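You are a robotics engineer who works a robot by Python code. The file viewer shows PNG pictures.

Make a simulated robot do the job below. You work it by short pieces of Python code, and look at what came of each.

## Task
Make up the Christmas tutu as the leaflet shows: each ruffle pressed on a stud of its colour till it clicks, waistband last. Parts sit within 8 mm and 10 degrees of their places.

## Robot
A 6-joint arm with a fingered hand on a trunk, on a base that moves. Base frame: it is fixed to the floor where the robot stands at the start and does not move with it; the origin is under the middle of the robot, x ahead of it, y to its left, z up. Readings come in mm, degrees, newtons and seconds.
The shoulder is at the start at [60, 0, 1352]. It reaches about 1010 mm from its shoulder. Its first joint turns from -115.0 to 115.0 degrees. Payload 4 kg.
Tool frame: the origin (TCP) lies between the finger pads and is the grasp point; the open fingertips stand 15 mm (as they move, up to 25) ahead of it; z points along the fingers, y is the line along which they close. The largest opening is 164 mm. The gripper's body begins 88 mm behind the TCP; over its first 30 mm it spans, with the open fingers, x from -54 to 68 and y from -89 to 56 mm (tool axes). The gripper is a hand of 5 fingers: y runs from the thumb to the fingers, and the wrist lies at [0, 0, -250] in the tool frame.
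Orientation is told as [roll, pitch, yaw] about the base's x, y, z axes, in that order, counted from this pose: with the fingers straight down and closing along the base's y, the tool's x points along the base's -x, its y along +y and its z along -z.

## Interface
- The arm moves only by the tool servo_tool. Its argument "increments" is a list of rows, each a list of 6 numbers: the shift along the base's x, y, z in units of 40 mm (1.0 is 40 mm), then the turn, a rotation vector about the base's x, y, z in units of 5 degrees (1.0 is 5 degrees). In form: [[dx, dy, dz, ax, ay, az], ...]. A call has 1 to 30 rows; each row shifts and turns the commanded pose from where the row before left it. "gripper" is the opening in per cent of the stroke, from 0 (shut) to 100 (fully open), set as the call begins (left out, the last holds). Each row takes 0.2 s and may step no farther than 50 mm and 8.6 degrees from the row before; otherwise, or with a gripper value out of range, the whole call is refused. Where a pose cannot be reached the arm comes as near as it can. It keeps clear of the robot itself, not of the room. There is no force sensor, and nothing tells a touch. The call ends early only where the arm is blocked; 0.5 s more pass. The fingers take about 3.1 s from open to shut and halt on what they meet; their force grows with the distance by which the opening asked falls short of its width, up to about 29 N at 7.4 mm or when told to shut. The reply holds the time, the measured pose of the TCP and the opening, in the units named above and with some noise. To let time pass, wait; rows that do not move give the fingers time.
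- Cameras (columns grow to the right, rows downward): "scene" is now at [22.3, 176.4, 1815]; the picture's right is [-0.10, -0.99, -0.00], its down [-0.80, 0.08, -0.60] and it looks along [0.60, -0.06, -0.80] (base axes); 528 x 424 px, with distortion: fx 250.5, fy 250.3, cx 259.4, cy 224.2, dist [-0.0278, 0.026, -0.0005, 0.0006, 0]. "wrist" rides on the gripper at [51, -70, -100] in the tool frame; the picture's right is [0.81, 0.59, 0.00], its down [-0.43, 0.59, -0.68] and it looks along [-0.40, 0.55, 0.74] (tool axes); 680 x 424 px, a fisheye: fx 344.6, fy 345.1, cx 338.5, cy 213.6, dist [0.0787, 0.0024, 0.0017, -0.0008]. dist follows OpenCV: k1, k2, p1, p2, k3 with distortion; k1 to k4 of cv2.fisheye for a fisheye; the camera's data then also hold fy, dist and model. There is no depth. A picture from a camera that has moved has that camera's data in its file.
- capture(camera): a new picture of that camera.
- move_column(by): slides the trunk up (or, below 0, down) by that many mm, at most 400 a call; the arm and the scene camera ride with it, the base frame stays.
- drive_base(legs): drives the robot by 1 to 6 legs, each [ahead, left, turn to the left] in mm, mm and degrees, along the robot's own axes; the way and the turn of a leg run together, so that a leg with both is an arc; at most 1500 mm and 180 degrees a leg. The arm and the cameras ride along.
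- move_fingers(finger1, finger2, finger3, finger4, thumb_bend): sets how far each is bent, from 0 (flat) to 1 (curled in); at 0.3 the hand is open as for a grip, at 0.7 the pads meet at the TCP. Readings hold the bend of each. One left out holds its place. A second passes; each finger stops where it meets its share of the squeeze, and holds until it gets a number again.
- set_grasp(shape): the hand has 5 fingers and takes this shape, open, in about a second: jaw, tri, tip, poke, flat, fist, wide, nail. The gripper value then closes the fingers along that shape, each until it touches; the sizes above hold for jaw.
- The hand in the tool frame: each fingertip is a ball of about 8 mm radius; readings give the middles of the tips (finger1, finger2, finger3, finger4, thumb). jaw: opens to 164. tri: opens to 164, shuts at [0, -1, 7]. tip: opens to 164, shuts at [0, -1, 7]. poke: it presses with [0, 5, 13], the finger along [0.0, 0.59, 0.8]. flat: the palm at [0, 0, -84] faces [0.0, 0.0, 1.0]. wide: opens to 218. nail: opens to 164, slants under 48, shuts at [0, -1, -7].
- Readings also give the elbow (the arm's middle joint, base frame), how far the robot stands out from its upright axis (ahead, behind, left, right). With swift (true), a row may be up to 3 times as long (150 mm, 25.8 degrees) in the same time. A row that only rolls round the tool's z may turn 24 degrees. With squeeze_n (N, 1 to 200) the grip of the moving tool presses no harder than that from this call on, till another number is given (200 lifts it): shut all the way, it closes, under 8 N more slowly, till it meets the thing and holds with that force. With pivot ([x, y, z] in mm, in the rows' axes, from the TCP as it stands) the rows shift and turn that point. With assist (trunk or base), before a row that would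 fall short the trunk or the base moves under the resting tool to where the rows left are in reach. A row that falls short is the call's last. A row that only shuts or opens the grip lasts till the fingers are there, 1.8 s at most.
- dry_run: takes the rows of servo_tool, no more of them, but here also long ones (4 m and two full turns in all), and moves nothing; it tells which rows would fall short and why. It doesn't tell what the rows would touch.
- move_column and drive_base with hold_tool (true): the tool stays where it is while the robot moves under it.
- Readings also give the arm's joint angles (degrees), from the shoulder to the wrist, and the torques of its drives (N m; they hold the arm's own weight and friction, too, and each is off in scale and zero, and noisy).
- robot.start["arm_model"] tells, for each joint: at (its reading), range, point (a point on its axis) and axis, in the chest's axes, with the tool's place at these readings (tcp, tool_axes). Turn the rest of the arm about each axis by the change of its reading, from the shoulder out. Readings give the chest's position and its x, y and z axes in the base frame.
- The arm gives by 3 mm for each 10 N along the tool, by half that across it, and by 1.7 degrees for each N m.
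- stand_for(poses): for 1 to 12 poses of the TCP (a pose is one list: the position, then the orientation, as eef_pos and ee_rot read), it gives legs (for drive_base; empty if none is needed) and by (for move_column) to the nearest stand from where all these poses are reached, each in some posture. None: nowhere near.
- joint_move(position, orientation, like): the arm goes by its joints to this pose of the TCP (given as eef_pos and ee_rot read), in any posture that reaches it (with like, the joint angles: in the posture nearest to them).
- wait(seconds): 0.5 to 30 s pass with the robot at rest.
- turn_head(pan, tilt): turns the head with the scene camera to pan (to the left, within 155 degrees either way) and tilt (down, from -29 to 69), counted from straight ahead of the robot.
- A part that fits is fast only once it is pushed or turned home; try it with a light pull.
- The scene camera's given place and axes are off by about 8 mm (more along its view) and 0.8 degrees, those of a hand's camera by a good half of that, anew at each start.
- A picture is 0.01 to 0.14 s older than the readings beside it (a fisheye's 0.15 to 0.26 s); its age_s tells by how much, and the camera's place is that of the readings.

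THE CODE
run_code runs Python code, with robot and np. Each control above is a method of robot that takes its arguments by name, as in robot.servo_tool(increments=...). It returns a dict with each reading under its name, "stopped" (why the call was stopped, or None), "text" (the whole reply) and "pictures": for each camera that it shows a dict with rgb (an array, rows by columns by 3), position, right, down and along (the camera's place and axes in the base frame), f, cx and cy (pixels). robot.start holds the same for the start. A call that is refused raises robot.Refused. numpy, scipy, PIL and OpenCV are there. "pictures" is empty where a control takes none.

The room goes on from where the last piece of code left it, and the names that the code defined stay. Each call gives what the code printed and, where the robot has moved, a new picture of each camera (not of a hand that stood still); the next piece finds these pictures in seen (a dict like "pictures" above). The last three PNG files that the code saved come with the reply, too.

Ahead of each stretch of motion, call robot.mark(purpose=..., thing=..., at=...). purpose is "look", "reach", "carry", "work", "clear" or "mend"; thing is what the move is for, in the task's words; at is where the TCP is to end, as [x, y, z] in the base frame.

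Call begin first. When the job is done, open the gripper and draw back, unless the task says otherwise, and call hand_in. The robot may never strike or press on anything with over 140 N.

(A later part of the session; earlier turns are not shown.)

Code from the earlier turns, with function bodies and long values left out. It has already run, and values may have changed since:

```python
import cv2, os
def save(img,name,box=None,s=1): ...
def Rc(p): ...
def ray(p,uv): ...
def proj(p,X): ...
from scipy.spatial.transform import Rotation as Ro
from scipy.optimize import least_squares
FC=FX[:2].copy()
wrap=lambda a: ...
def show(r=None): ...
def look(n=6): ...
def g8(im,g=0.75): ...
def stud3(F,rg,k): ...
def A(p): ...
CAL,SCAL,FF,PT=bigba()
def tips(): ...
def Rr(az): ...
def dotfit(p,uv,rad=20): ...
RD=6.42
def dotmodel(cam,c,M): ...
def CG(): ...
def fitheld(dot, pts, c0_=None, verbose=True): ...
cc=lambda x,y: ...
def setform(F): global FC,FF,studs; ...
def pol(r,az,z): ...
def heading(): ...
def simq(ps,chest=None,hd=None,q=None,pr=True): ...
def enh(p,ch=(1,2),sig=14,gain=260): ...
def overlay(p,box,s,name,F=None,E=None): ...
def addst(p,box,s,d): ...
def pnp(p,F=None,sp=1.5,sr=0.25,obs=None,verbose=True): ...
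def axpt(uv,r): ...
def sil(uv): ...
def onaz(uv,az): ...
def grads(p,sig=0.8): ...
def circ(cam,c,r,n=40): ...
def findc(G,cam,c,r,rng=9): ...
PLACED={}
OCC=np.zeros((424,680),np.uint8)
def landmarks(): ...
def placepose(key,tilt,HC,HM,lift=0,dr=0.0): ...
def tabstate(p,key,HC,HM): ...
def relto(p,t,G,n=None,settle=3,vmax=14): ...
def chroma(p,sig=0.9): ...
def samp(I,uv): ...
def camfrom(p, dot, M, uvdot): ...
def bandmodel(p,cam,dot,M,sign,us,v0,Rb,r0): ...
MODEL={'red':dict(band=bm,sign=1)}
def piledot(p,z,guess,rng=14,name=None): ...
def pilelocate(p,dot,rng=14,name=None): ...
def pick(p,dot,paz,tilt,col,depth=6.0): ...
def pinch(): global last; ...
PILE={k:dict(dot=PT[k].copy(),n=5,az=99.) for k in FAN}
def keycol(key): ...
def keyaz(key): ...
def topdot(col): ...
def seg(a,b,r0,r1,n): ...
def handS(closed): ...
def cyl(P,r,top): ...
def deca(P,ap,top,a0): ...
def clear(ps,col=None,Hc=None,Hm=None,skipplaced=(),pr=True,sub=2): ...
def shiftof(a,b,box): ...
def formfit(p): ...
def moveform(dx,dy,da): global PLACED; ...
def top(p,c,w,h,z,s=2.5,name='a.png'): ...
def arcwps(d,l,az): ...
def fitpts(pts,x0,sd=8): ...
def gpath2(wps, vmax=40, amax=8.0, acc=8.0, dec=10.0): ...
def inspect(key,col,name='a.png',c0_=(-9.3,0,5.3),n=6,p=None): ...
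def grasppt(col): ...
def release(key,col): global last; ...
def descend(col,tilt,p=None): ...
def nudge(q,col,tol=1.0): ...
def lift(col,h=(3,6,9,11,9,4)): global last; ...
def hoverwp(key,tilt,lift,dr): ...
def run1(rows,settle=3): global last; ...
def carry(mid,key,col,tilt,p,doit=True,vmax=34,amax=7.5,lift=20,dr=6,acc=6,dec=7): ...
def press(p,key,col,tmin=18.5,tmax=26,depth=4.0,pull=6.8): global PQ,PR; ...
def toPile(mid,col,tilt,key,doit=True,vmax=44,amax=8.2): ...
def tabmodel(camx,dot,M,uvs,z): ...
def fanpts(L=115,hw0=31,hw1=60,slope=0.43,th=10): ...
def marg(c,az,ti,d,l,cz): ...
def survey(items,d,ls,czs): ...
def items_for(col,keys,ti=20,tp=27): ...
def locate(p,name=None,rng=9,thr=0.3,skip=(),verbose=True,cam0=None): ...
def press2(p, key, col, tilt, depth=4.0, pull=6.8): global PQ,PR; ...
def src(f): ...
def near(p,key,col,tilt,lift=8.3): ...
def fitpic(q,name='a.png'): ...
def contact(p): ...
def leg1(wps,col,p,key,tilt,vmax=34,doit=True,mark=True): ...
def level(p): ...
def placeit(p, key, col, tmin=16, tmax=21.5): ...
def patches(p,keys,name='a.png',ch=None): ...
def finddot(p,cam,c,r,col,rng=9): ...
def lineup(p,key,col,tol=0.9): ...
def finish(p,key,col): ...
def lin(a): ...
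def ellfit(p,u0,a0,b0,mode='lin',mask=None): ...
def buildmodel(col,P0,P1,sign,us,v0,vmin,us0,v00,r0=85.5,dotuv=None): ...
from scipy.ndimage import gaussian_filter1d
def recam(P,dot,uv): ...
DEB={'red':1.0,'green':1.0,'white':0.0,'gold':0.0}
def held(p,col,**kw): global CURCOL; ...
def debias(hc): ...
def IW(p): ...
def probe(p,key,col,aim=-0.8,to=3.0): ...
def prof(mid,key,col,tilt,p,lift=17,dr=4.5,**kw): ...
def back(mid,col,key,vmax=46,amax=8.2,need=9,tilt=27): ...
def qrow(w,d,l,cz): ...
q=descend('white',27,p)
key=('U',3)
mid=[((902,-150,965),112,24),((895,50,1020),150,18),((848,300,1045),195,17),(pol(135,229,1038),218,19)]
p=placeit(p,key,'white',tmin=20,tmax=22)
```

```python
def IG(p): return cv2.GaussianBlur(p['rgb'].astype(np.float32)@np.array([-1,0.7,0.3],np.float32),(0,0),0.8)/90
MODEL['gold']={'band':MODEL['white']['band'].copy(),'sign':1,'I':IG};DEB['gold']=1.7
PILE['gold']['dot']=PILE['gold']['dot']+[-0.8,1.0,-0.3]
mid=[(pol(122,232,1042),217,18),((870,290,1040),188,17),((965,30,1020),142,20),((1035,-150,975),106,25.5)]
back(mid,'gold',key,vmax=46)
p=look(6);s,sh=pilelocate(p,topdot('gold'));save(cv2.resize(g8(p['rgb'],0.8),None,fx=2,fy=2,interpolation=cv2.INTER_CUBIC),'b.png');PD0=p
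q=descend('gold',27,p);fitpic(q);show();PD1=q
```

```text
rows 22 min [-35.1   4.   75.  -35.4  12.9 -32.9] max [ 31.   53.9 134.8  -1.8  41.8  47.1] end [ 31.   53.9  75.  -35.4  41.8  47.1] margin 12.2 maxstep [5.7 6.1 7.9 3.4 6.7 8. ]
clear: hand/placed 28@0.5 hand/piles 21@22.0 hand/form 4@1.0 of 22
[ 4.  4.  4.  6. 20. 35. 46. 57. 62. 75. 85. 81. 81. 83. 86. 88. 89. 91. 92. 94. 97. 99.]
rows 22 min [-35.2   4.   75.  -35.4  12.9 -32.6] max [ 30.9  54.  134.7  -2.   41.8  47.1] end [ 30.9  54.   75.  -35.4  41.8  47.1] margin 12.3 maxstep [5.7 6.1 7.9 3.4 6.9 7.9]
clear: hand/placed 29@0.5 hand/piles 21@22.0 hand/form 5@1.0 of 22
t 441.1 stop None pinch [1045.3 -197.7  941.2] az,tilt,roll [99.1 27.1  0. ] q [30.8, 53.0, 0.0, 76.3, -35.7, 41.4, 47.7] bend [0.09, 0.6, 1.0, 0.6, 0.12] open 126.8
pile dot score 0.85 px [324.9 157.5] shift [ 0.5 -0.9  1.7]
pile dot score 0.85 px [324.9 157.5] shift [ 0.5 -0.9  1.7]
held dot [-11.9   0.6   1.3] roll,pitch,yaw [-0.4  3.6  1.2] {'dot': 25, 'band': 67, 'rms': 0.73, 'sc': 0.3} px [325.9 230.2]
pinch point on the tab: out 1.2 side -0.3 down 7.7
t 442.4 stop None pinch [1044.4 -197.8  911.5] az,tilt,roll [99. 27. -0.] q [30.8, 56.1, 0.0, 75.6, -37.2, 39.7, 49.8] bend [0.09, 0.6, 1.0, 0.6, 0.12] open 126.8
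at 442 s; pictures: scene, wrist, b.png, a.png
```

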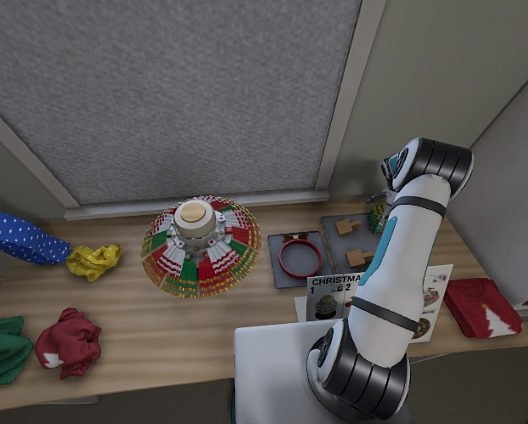

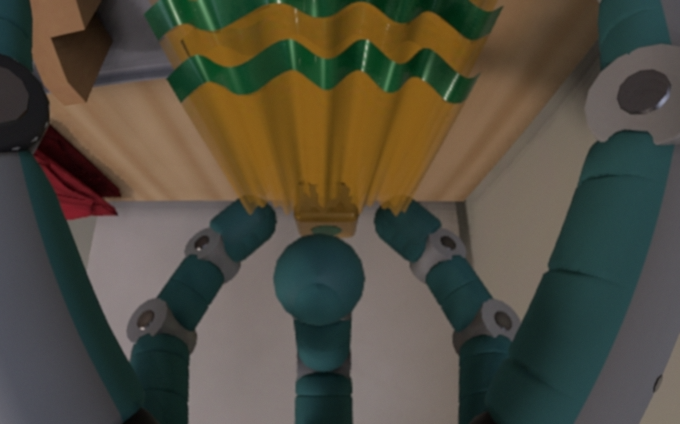

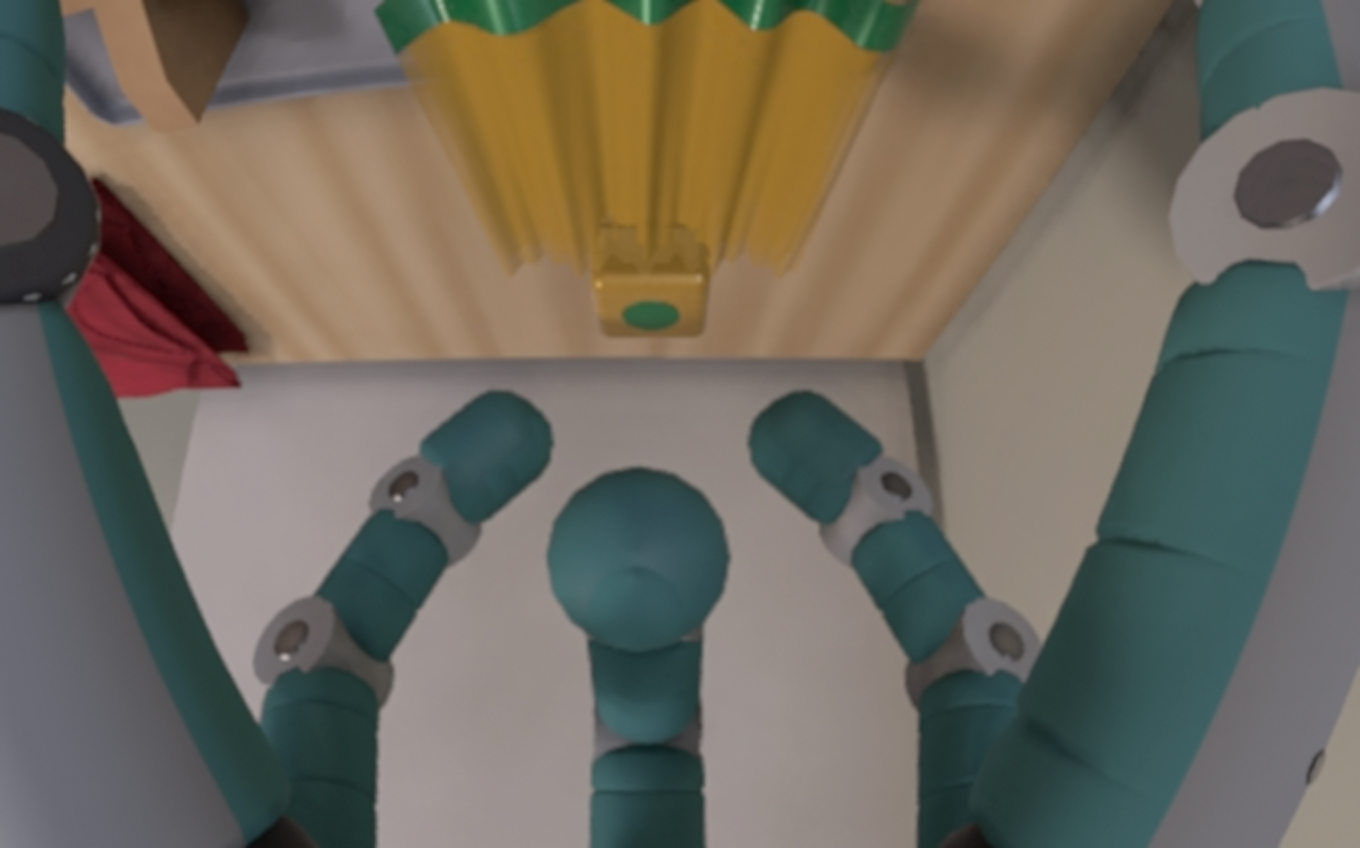

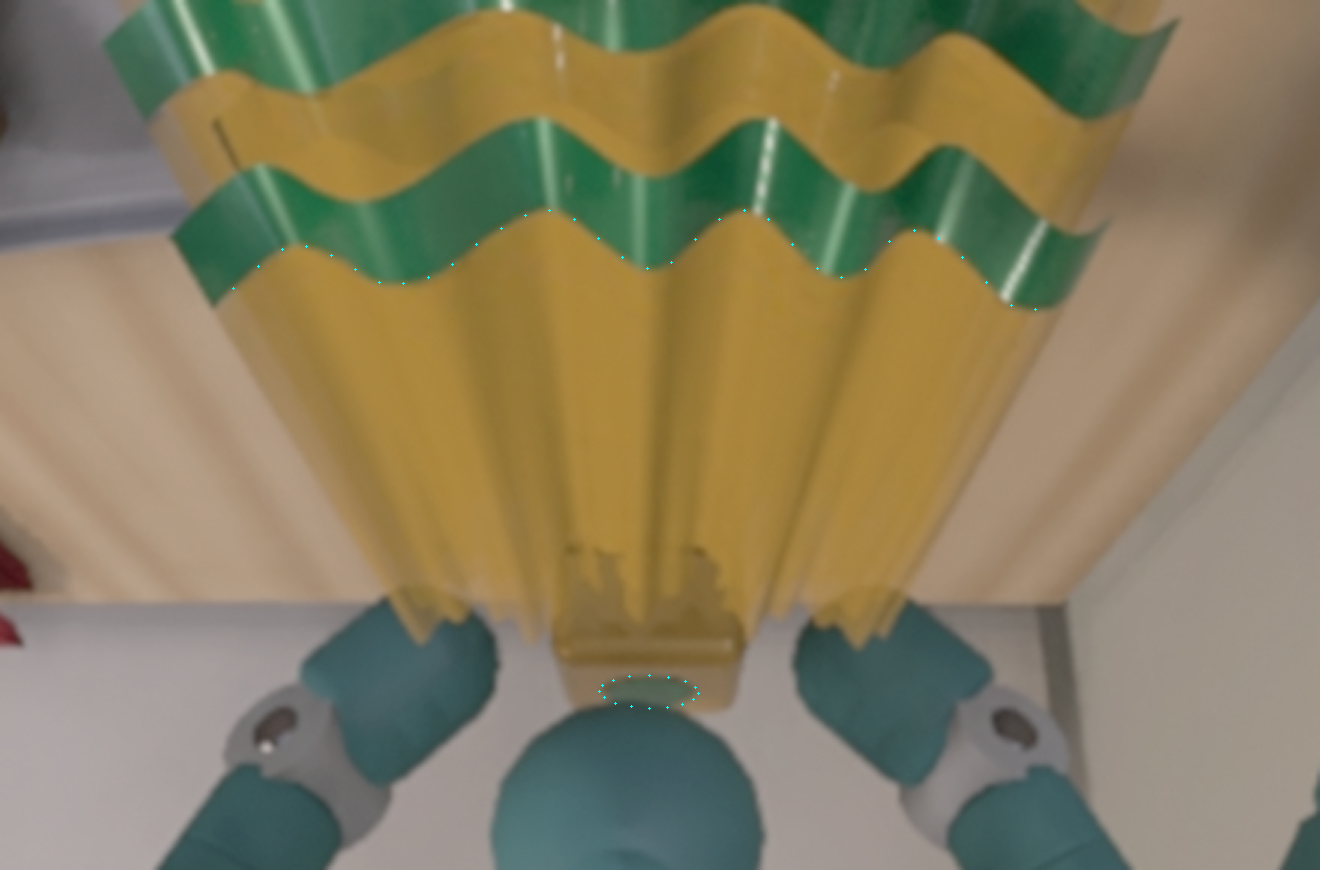

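```python
nudge(q,'gold')
PILE['gold']['dot']=PILE['gold']['dot']+1.3*Rr(99)[:,0]+[0,0,0.8]
p=lift('gold');contact(p);fitpic(p);show()
key=('U',0)
mid=[((1030,-100,1012),101,24),((960,180,1090),106,17),((868,470,1116),112,12),(pol(60,122,1110),115,12.5),(pol(104,115.4,1060),115.4,17.5)]
carry(mid,key,'gold',21,p,doit=False,lift=17,dr=4.5,vmax=42,acc=7,dec=8)
m=prof(mid,key,'gold',21,p,vmax=42,acc=7,dec=8)
```

```text
pinch [[-4.3, 18.1, 11.0], [-4.4, -17.7, 11.7]] [0.09, 0.63, 1.0, 0.63, 0.12]
held dot [-10.6  -0.    7.2] roll,pitch,yaw [ 0.5  1.2 -0.3] {'dot': 32, 'band': 67, 'rms': 0.73, 'sc': 0.64} px [324.6 217.5]
fingertip middles on the tab: out 3.7 side 0.1 down 6.1; level at tilt 23.2
t 446.5 stop None pinch [1044.6 -196.5  953.6] az,tilt,roll [99. 27. -0.] q [30.7, 51.5, 0.0, 76.8, -35.0, 42.4, 46.9] bend [0.09, 0.63, 1.0, 0.63, 0.12] open 126.8
rows 30 min [-51.1  17.9  67.9 -35.1  42.3  47. ] max [ 30.5  51.3 105.2 -11.3  76.5  94.9] end [-50.9  50.6  69.2 -18.1  73.   94.9] margin 4.5 maxstep [4.2 5.4 6.2 2.2 2.4 2.8]
clear: hand/placed 16@30.0 hand/form 10@30.0 ruffle/placed 17@30.0 ruffle/piles 34@0.5 ruffle/form 6@30.0 of 30
least clearance by row [126. 114.  83.  47.  27.  23.  23.  27.  35.  33.  26.  27.  22.  13.   8.   6.]
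at 447 s; pictures: scene, wrist, a.png
```

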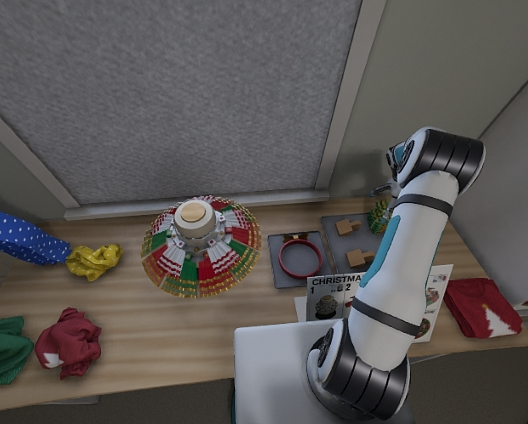

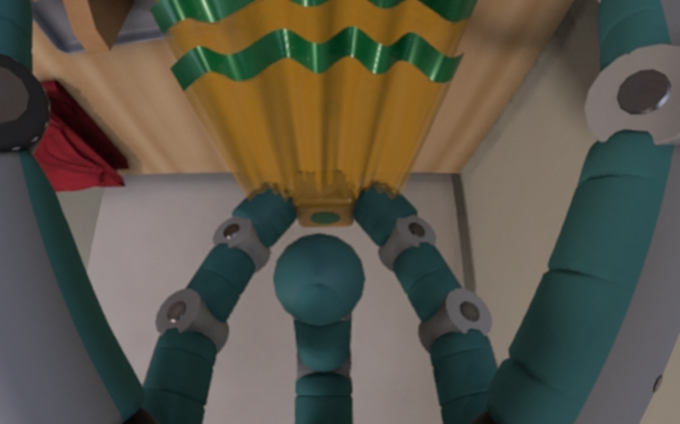

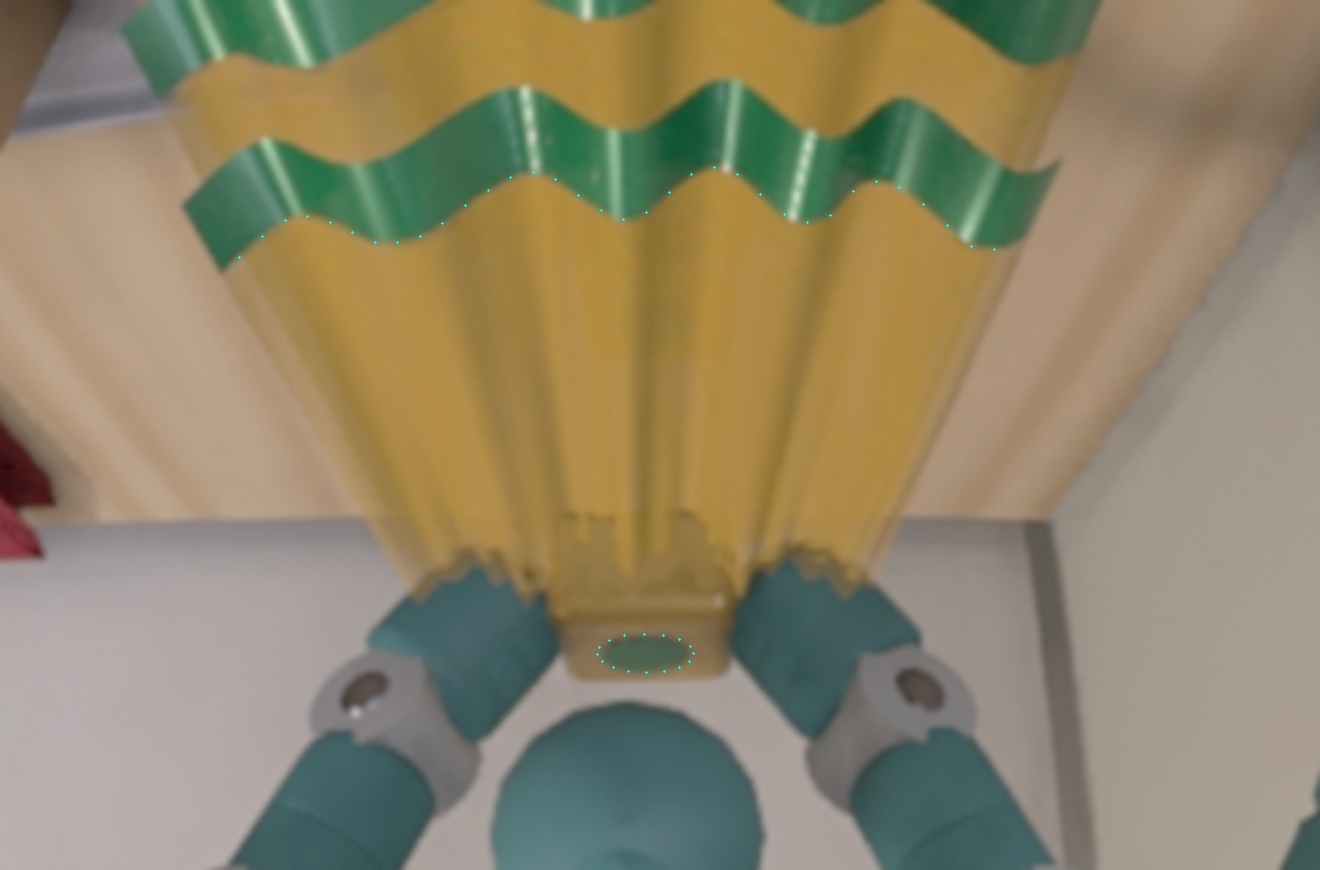

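```python
p=carry(mid,key,'gold',21,p,lift=17,dr=4.5,vmax=42,acc=7,dec=8)
p=placeit(p,key,'gold',tmin=20,tmax=22);show()
```

```text
rows 30 min [-51.1  17.9  67.9 -35.1  42.3  47. ] max [ 30.5  51.3 105.2 -11.3  76.5  94.9] end [-50.9  50.6  69.2 -18.1  73.   94.9] margin 4.5 maxstep [4.2 5.4 6.2 2.2 2.4 2.8]
clear: hand/placed 16@30.0 hand/form 10@30.0 ruffle/placed 17@30.0 ruffle/piles 34@0.5 ruffle/form 6@30.0 of 30
t 453.6 stop None pinch [ 819.8  656.5 1005. ] az,tilt,roll [115.5  20.9   0.1] q [-50.7, 49.9, 0.0, 69.7, -18.2, 72.7, 94.7] bend [0.09, 0.63, 1.0, 0.63, 0.12] open 126.8
loc [0.55, -0.15, 2.35, -0.14, -0.0, 0.07] U1:0.86[-0.2, 0.7] U2:0.76[0.1, -0.4] U8:0.69[-0.1, -0.8] U9:0.82[0.1, 0.1]
held dot [-10.5   0.2   7. ] roll,pitch,yaw [ 0.5 -0.3 -0.3] {'dot': 32, 'band': 67, 'rms': 0.8, 'sc': 0.8} px [325.1 217.6]
tab underside: out 3.7 side 1.6 up 16.9 | middle out 3.6 side 1.7 | roll,pitch,yaw [ 0.2  0.8 -0.5]
fingertip middles on the tab: out 3.7 side -0.1 down 6.1; level at tilt 21.7
loc [0.23, -1.23, 1.93, -0.04, -0.07, 0.02] U1:0.79[-0.3, 0.4] U2:0.70[0.7, -0.8] U9:0.80[0.1, -0.1]
held dot [-10.5   0.2   7. ] roll,pitch,yaw [ 0.5 -0.4 -0.3] {'dot': 32, 'band': 67, 'rms': 0.78, 'sc': 0.77} px [325.1 217.6]
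tab underside: out -0.6 side 0.0 up 8.2 | middle out -0.6 side 0.1 | roll,pitch,yaw [0.1 0.  0. ]
t 455.5 stop None pinch [818.9 650.6 995.1] az,tilt,roll [115.1  21.6   0.2] q [-50.6, 50.3, 0.0, 70.6, -18.8, 72.0, 95.7] bend [0.09, 0.63, 1.0, 0.63, 0.12] open 126.8
at 456 s; pictures: scene, wrist, a.png
```

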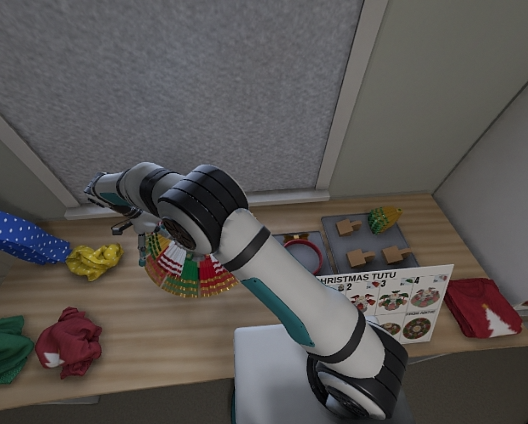

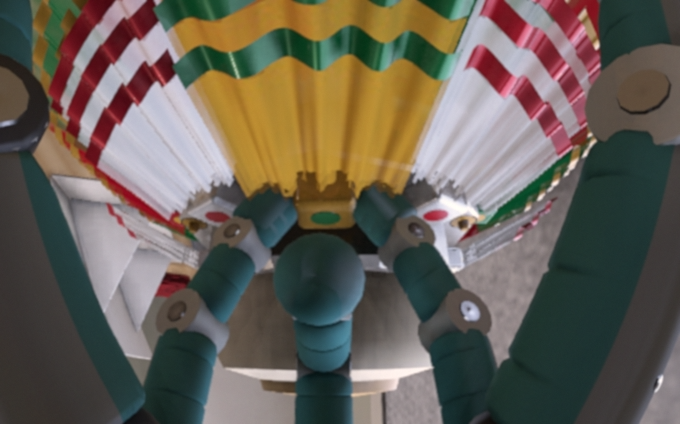

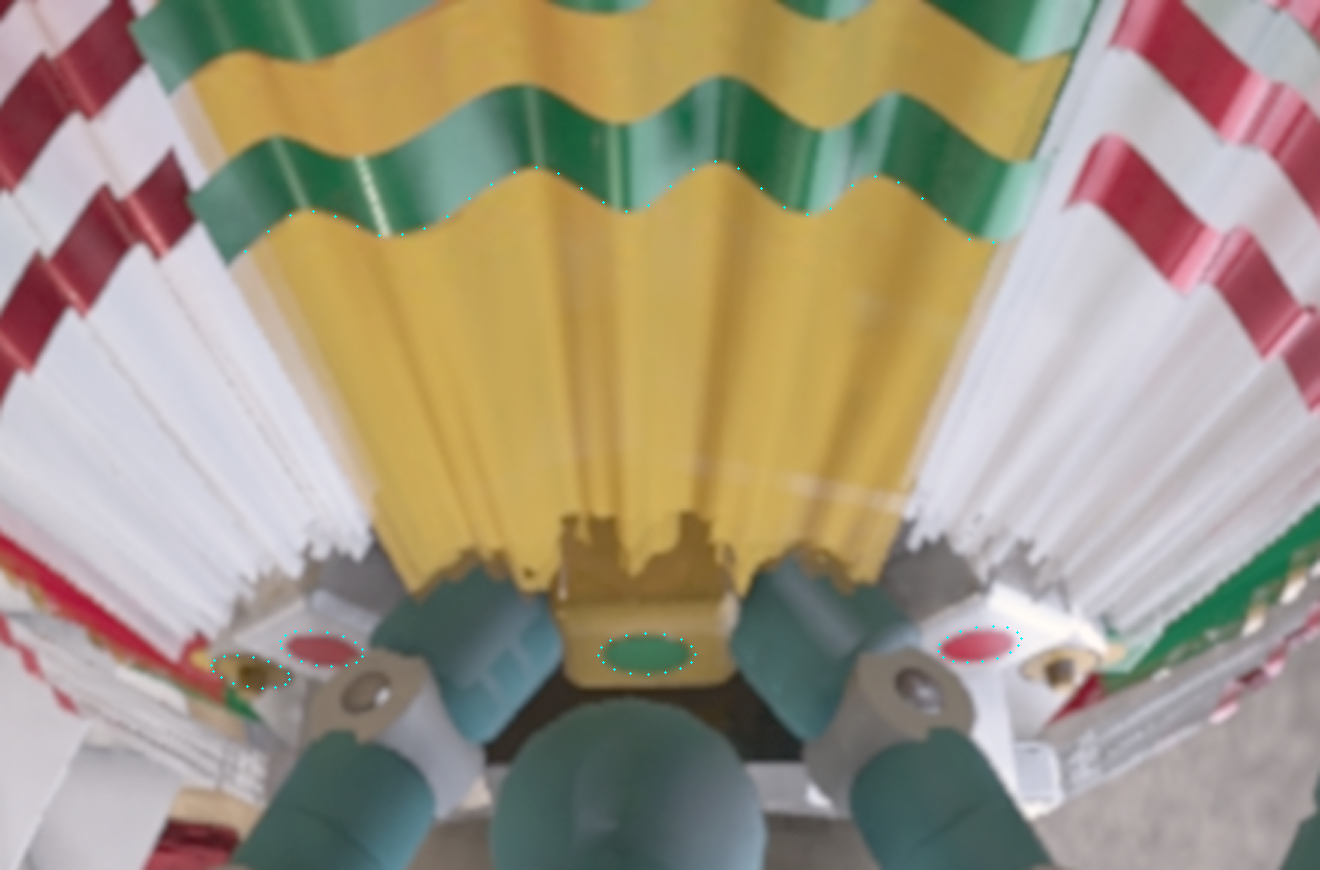

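```python
def edgefind(I,U,N,rg,thr=0.1):
    s=np.arange(-rg,rg+.01,0.25);P=U[:,None]+N[:,None]*s[None,:,None];g=samp(I,P+N[:,None])-samp(I,P-N[:,None])
    k=g.argmax(1);w=np.maximum(g-0.8*g.max(1,keepdims=True),0)*(np.abs(s[None]-s[k][:,None])<2)+1e-9;off=(w*s).sum(1)/w.sum(1)
    return U+N*off[:,None],(g.max(1)>thr)&(np.abs(off)<rg-0.3)
def bandnorm(cam,P,T,O):
    U=proj(cam,P);t=proj(cam,P+0.3*T)-U;N=np.c_[t[:,1],-t[:,0]];N/=np.linalg.norm(N,axis=1,keepdims=True)
    N*=np.sign(((proj(cam,P+O)-U)*N).sum(1))[:,None];return U,N
def mkref(p,key):
    P,T,O=[],[],[]
    for k in PLACED:
        if k[0]=='U' and keycol(k)=='white' and abs(wrap(keyaz(k)-keyaz(key)))<45:
            F=Rr(keyaz(k));B=MODEL['white']['band']*0.9875;Bs=gaussian_filter1d(B,0.8,axis=0,mode='nearest');t=np.gradient(Bs,axis=0);t/=np.linalg.norm(t,axis=1,keepdims=True)
            P.append(PLACED[k]+B@F.T);T.append(t@F.T);O.append(np.tile(F@[1,0,0.43],(len(B),1)))
    P,T,O=map(np.vstack,(P,T,O));U,N=bandnorm(p['cam'],P,T,O);E,ok=edgefind(IW(p),U,N,5,0.2)
    ok&=(U[:,1]>6)&(np.abs(U[:,0]-322)>150)&~OCC[np.clip(U[:,1].astype(int),0,423),np.clip(U[:,0].astype(int),0,679)]
    print('band points',ok.sum(),'left',(ok&(U[:,0]<322)).sum(),'offset rms %.1f'%np.sqrt(np.mean(((E-U)[ok])**2)))
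    c=p['cam']['position'];P2=c+ray(p['cam'],E)*np.linalg.norm(P-c,axis=1,keepdims=True)
    return dict(P=P2[ok],T=T[ok],O=O[ok],p=p)
def locate_b(q,ref,verbose=True):
    p=ref['p'];cam0=dict(p['cam']);I=IW(q);P,T,O=ref['P'],ref['T'],ref['O']
    dR=q['R']@p['R'].T
    def mk(x):
        c=dict(cam0);c['position']=cam0['position']+x[:3];R=Ro.from_rotvec(np.radians(x[3:])).as_matrix()@Rc(cam0);c['right'],c['down'],c['along']=R.T;return c
    x0=np.r_[q['tcp']-p['tcp'],0,0,0]
    best=None;F=Rr(np.degrees(np.arctan2(*(cam0['position'][:2]-FC)[::-1])))
    for a in np.arange(-3,3.1,1):
        for b in np.arange(-3,3.1,1):
            for z in np.arange(-4,4.1,1):
                x=x0.copy();x[:3]+=F@[a,b,z];U,N=bandnorm(mk(x),P,T,O);g=samp(I,(U+1.5*N)[None])-samp(I,(U-1.5*N)[None]);s=(g/(np.abs(g)+0.2)).mean()
                if best is None or s>best[0]: best=(s,x)
    x=best[1]
    for rg in (4,2.5,2.5):
        U,N=bandnorm(mk(x),P,T,O);E,ok=edgefind(I,U,N,rg,0.15)
        r=least_squares(lambda x:np.r_[((proj(mk(x),P)-E)*N).sum(1)[ok]/0.6,(x[:3]-x0[:3])/3,x[3:]/0.12],x,loss='soft_l1');x=r.x
    cam=mk(x);q['cam']=cam;q['Rg']=Rc(cam)@Rc(CG()).T;q['tg']=cam['position']-q['Rg']@CG()['position'];q['ob']=[];q['lq']=(int(ok.sum()),int((np.abs(r.fun[:-6])<1.5).sum()));q['bp']=proj(cam,P)[ok]
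    if verbose: print('by bands: moved',x.round(2),'readings',x0[:3].round(1),'score %.2f'%best[0],q['lq'],'rms %.2f'%(0.6*np.sqrt(np.mean(r.fun[:-6]**2))))
REF=None;inspect_old=inspect
def inspect(key,col,name='a.png',c0_=(-9.3,0,5.3),n=6,p=None):
    if REF is None: return inspect_old(key,col,name,c0_,n,p)
    p=p or look(n);locate_b(p,REF);hc,hm=held(p,col,c0_=c0_);hc=debias(hc);b,m,M=tabstate(p,key,hc,hm);p['hc'],p['hm'],p['b'],p['m'],p['M']=hc,hm,b,m,M
    if name:
        im=cv2.resize(g8(p['rgb'],0.7)[0:290,40:620],None,fx=2.3,fy=2.3,interpolation=cv2.INTER_CUBIC)
        for u in list(p['bp'])+list(p['hp'][::2]): cv2.circle(im,tuple(int(round(v)) for v in (u-[40,0]+.5)*2.3-.5),1,(0,255,255),-1)
        save(im,name)
    return p
patches(p,[('U',2),('U',1),('U',9),('U',8)],'b.png')
REF=mkref(p,key);t_=inspect(key,'gold',c0_=p['hx'][:3])
```

```text
Traceback (most recent call last):
  File "code166", line 47, in <module>
    REF=mkref(p,key);t_=inspect(key,'gold',c0_=p['hx'][:3])
  File "code166", line 15, in mkref
    ok&=(U[:,1]>6)&(np.abs(U[:,0]-322)>150)&~OCC[np.clip(U[:,1].astype(int),0,423),np.clip(U[:,0].astype(int),0,679)]
numpy._core._exceptions._UFuncOutputCastingError: Cannot cast ufunc 'bitwise_and' output from dtype('uint8') to dtype('bool') with casting rule 'same_kind'
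at 456 s; pictures: b.png
```

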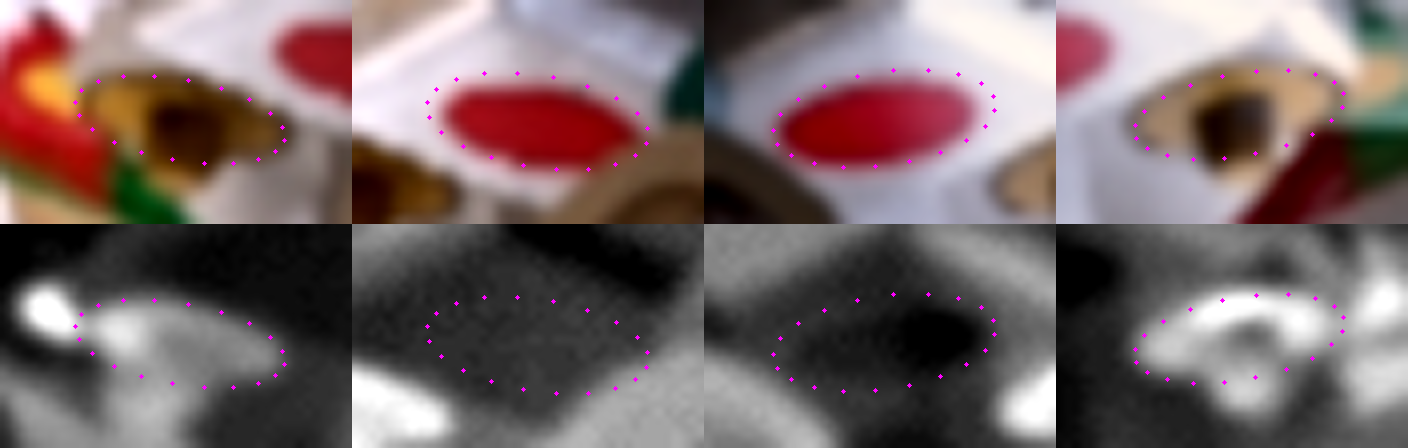

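```python
def landmarks():
    out={}
    for rg in 'LU':
        for k in range(10):
            out[(rg,k)]=(PLACED[(rg,k)],RD if rg=='L' else 5.85) if (rg,k) in PLACED else (stud3(FF,rg,k),8.0)
    return out
exec(src(mkref).replace("&~OCC[np.clip(U[:,1].astype(int),0,423),np.clip(U[:,0].astype(int),0,679)]","&(OCC[np.clip(U[:,1].astype(int),0,423),np.clip(U[:,0].astype(int),0,679)]==0)"))
REF=None;p=inspect(key,'gold',None,c0_=p['hx'][:3],n=10);patches(p,[('U',2),('U',1),('U',9),('U',8)],'b.png')
REF=mkref(p,key);t_=inspect(key,'gold',c0_=p['hx'][:3])
```

```text
loc [0.35, -1.28, 1.51, -0.04, -0.07, -0.01] U1:0.87[-0.3, 0.3] U2:0.70[0.7, -0.8] U9:0.88[0.1, -0.0]
held dot [-10.5   0.2   6.9] roll,pitch,yaw [ 0.5 -0.4 -0.3] {'dot': 32, 'band': 67, 'rms': 0.78, 'sc': 0.77} px [325.1 217.6]
tab underside: out -0.2 side 0.2 up 8.3 | middle out -0.2 side 0.2 | roll,pitch,yaw [ 0.1  0.  -0. ]
band points 74 left 35 offset rms 2.3
by bands: moved [-0.1 -0.   0.   0.   0.   0. ] readings [0. 0. 0.] score 0.74 (74, 72) rms 0.27
held dot [-10.5   0.2   6.9] roll,pitch,yaw [ 0.5 -0.4 -0.3] {'dot': 32, 'band': 67, 'rms': 0.78, 'sc': 0.77} px [325.1 217.6]
tab underside: out -0.2 side 0.1 up 8.3 | middle out -0.2 side 0.2 | roll,pitch,yaw [ 0.2  0.  -0. ]
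at 456 s; pictures: b.png, a.png
```

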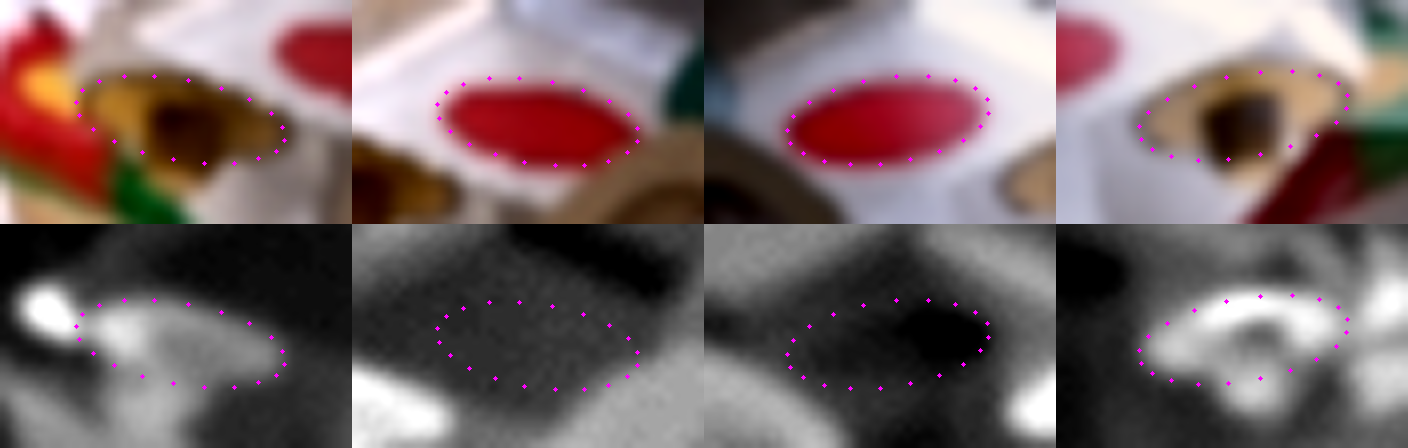

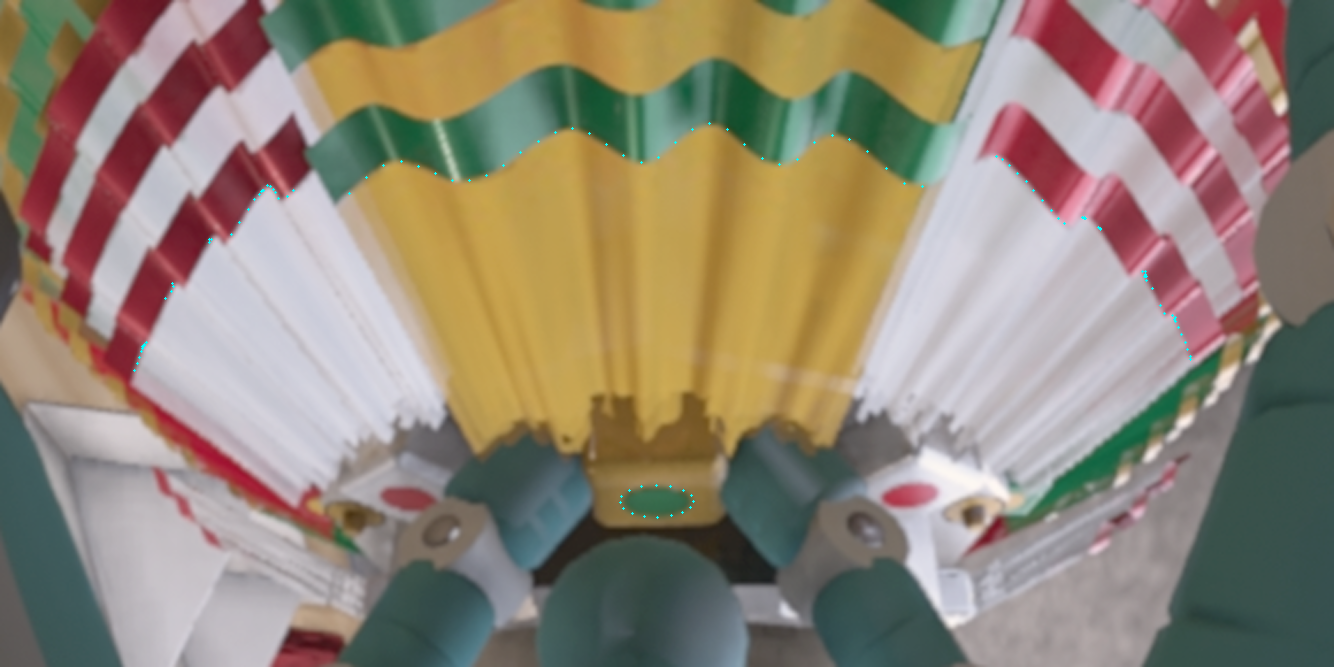

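```python
p2=probe(p,key,'gold',aim=-0.7)
```

```text
by bands: moved [ 0.1 -1.5 -4.5  0.  -0.  -0. ] readings [ 0.4  0.9 -4.4] score 0.73 (73, 69) rms 0.38
held dot [-10.4   0.2   6.9] roll,pitch,yaw [ 0.5 -0.4 -0.3] {'dot': 32, 'band': 67, 'rms': 0.8, 'sc': 0.77} px [325.2 217.5]
tab underside: out -1.5 side -0.3 up 3.8 | middle out -1.5 side -0.3 | roll,pitch,yaw [0.2 0.  0. ]
hand sank 4.5 of 5.3; tab moved in the pinch [ 0.1  0.  -0.   0.  -0.   0. ] dtorque [ 0.4  0.1  0.  -0.8  0.1  0.   0. ]
at 457 s; pictures: scene, wrist, a.png
```

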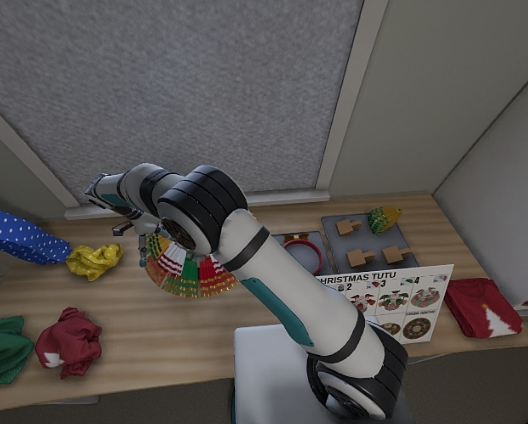

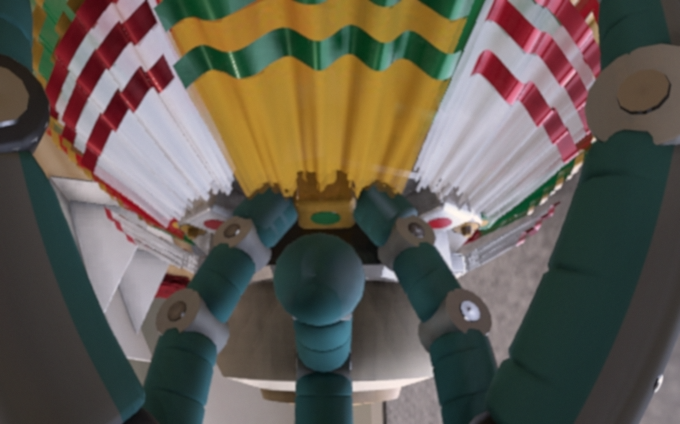

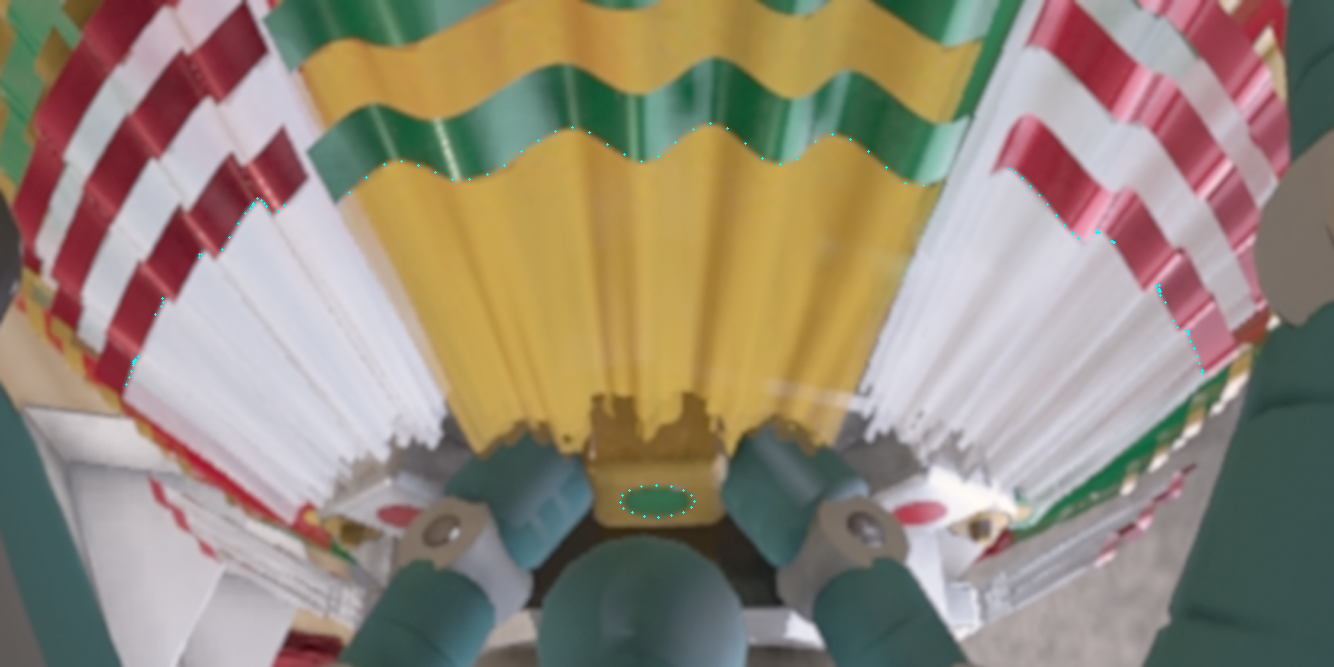

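```python
p=p2;p['b']=p['b']+[0.7,0.1,0];p['m']=p['m']+[0.7,0.1,0]
ok=press2(p,key,'gold',21.6);print(ok);show()
```

```text
by bands: moved [ 0.2 -0.7 -9.8  0.1 -0.1 -0.1] readings [ 0.4  1.8 -9.2] score 0.66 (69, 66) rms 0.39
held dot [-11.2   0.2   6. ] roll,pitch,yaw [ 0.1 -0.1 -0.2] {'dot': 32, 'band': 67, 'rms': 0.77, 'sc': 0.75} px [325.  220.4]
tab underside: out -1.2 side 0.1 up -0.5 | middle out -1.2 side 0.1 | roll,pitch,yaw [-0.4  0.3  0.2]
pressed: hand sank 5.4 of 7.8 dtorque [-0.9  3.3  0.2  2.1  0.3 -0.2  0. ]
by bands: moved [ 0.4 -1.2 -7.5  0.   0.1 -0. ] readings [ 1.   0.4 -6.9] score 0.69 (71, 68) rms 0.41
held dot [-9.7  0.2  8.1] roll,pitch,yaw [-0.  -0.  -0.2] {'dot': 32, 'band': 67, 'rms': 0.79, 'sc': 0.76} px [325.2 214.2]
tab underside: out -1.1 side 0.0 up -0.6 | middle out -1.1 side -0.0 | roll,pitch,yaw [-0.3  0.4  0.2]
pulled 6.8: hand rose 2.3, tab rose -0.1 dtorque [-0.9 -3.7  0.1 -0.8 -0.4  0.3 -0.1]
True
t 459.6 stop None pinch [819.9 651.  988.2] az,tilt,roll [115.1  21.5   0.3] q [-50.6, 50.8, 0.0, 70.8, -18.9, 71.3, 95.9] bend [0.09, 0.63, 1.0, 0.63, 0.12] open 126.8
at 460 s; pictures: scene, wrist, b.png
```

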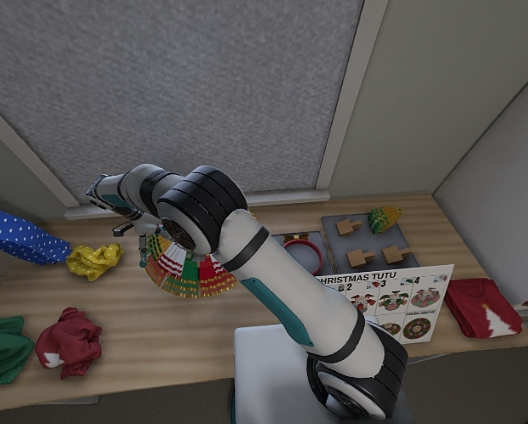

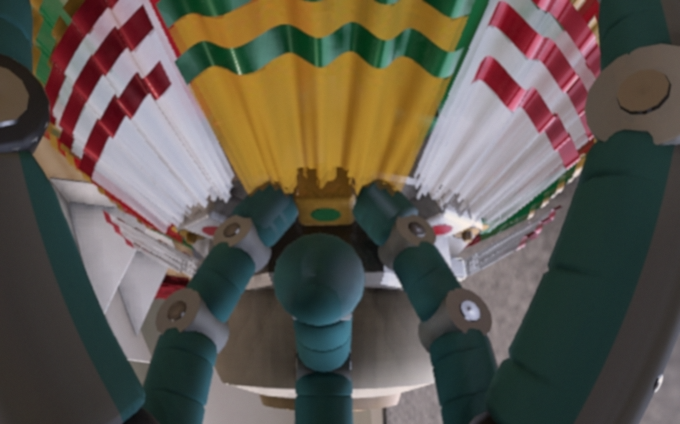

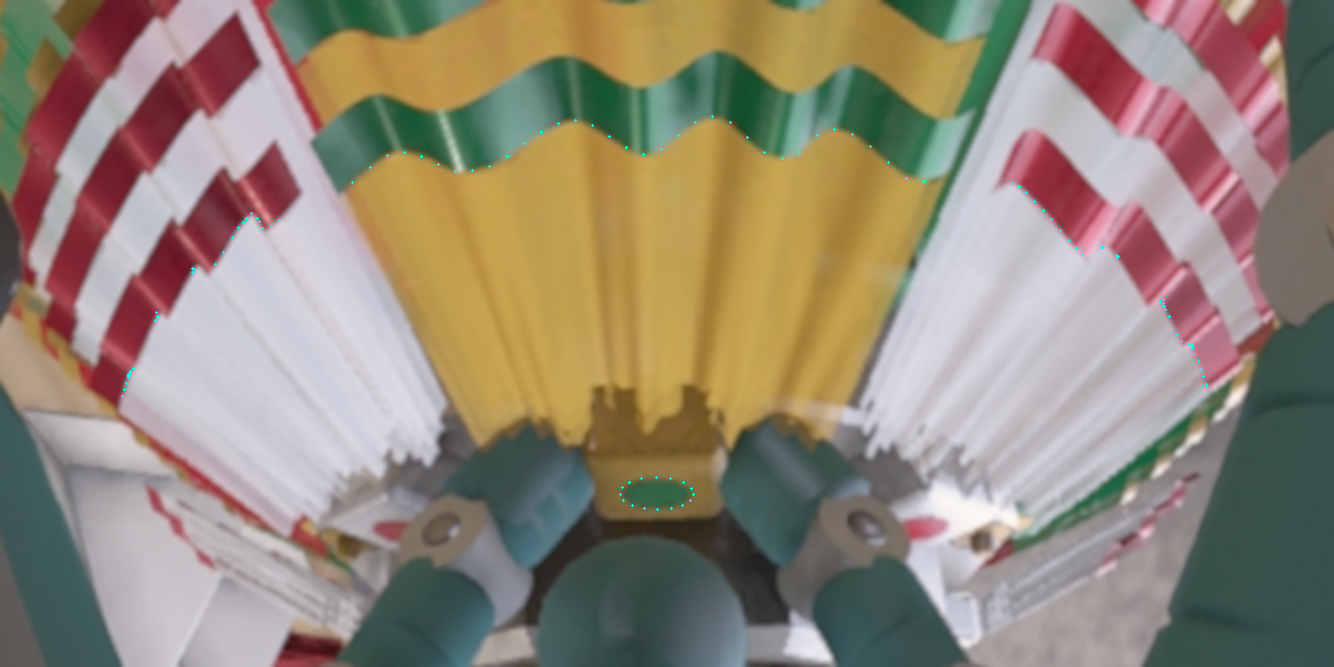

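```python
DEB['gold']=2.25;REF=None
mid=[(pol(97,115.4,1060),115.4,17),(pol(48,122,1097),114.5,13),((878,450,1097),111,13),((960,160,1055),105,19),((1030,-100,968),100,25.5)]
back(mid,'gold',key,vmax=47)
q=descend('gold',27);fitpic(q);show()
```

```text
rows 25 min [-50.5  19.6  69.9 -36.2  40.9  47.9] max [ 31.1  55.3 107.1 -12.1  75.   95.4] end [ 31.1  55.3  74.7 -36.1  40.9  47.9] margin 6.0 maxstep [4.6 6.4 6.7 3.2 2.7 3.7]
clear: hand/placed 6@0.5 hand/piles 21@25.0 hand/form 5@0.5 of 25
[ 5.  5.  5.  7. 22. 26. 19. 26. 26. 27. 27. 27. 27. 27. 22. 21. 23. 26. 32. 46. 64. 84.]
rows 25 min [-50.5  19.7  69.7 -36.2  40.9  47.9] max [ 31.1  55.4 107.  -12.2  75.   95.4] end [ 31.1  55.4  74.6 -36.1  40.9  47.9] margin 6.0 maxstep [4.6 6.5 6.7 3.4 2.7 3.7]
clear: hand/placed 7@0.5 hand/piles 21@25.0 hand/form 6@0.5 of 25
t 467.1 stop None pinch [1046.3 -196.6  924.2] az,tilt,roll [98.6 27.1 -0.3] q [30.6, 54.9, 0.0, 75.5, -36.6, 41.1, 49.3] bend [0.09, 0.6, 1.0, 0.6, 0.12] open 126.8
pile dot score 0.84 px [326.3 160.2] shift [ 0.3 -1.3  2.4]
held dot [-13.   -0.3   3.9] roll,pitch,yaw [-0.2  4.   0.8] {'dot': 29, 'band': 67, 'rms': 0.7, 'sc': 0.41} px [323.7 227.5]
pinch point on the tab: out 2.7 side 0.6 down 6.1
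t 468.4 stop None pinch [1046.4 -195.1  896.8] az,tilt,roll [99.  27.1  0.2] q [30.6, 57.5, 0.0, 75.3, -38.4, 38.6, 51.3] bend [0.09, 0.6, 1.0, 0.6, 0.12] open 126.8
at 468 s; pictures: scene, wrist, a.png
```

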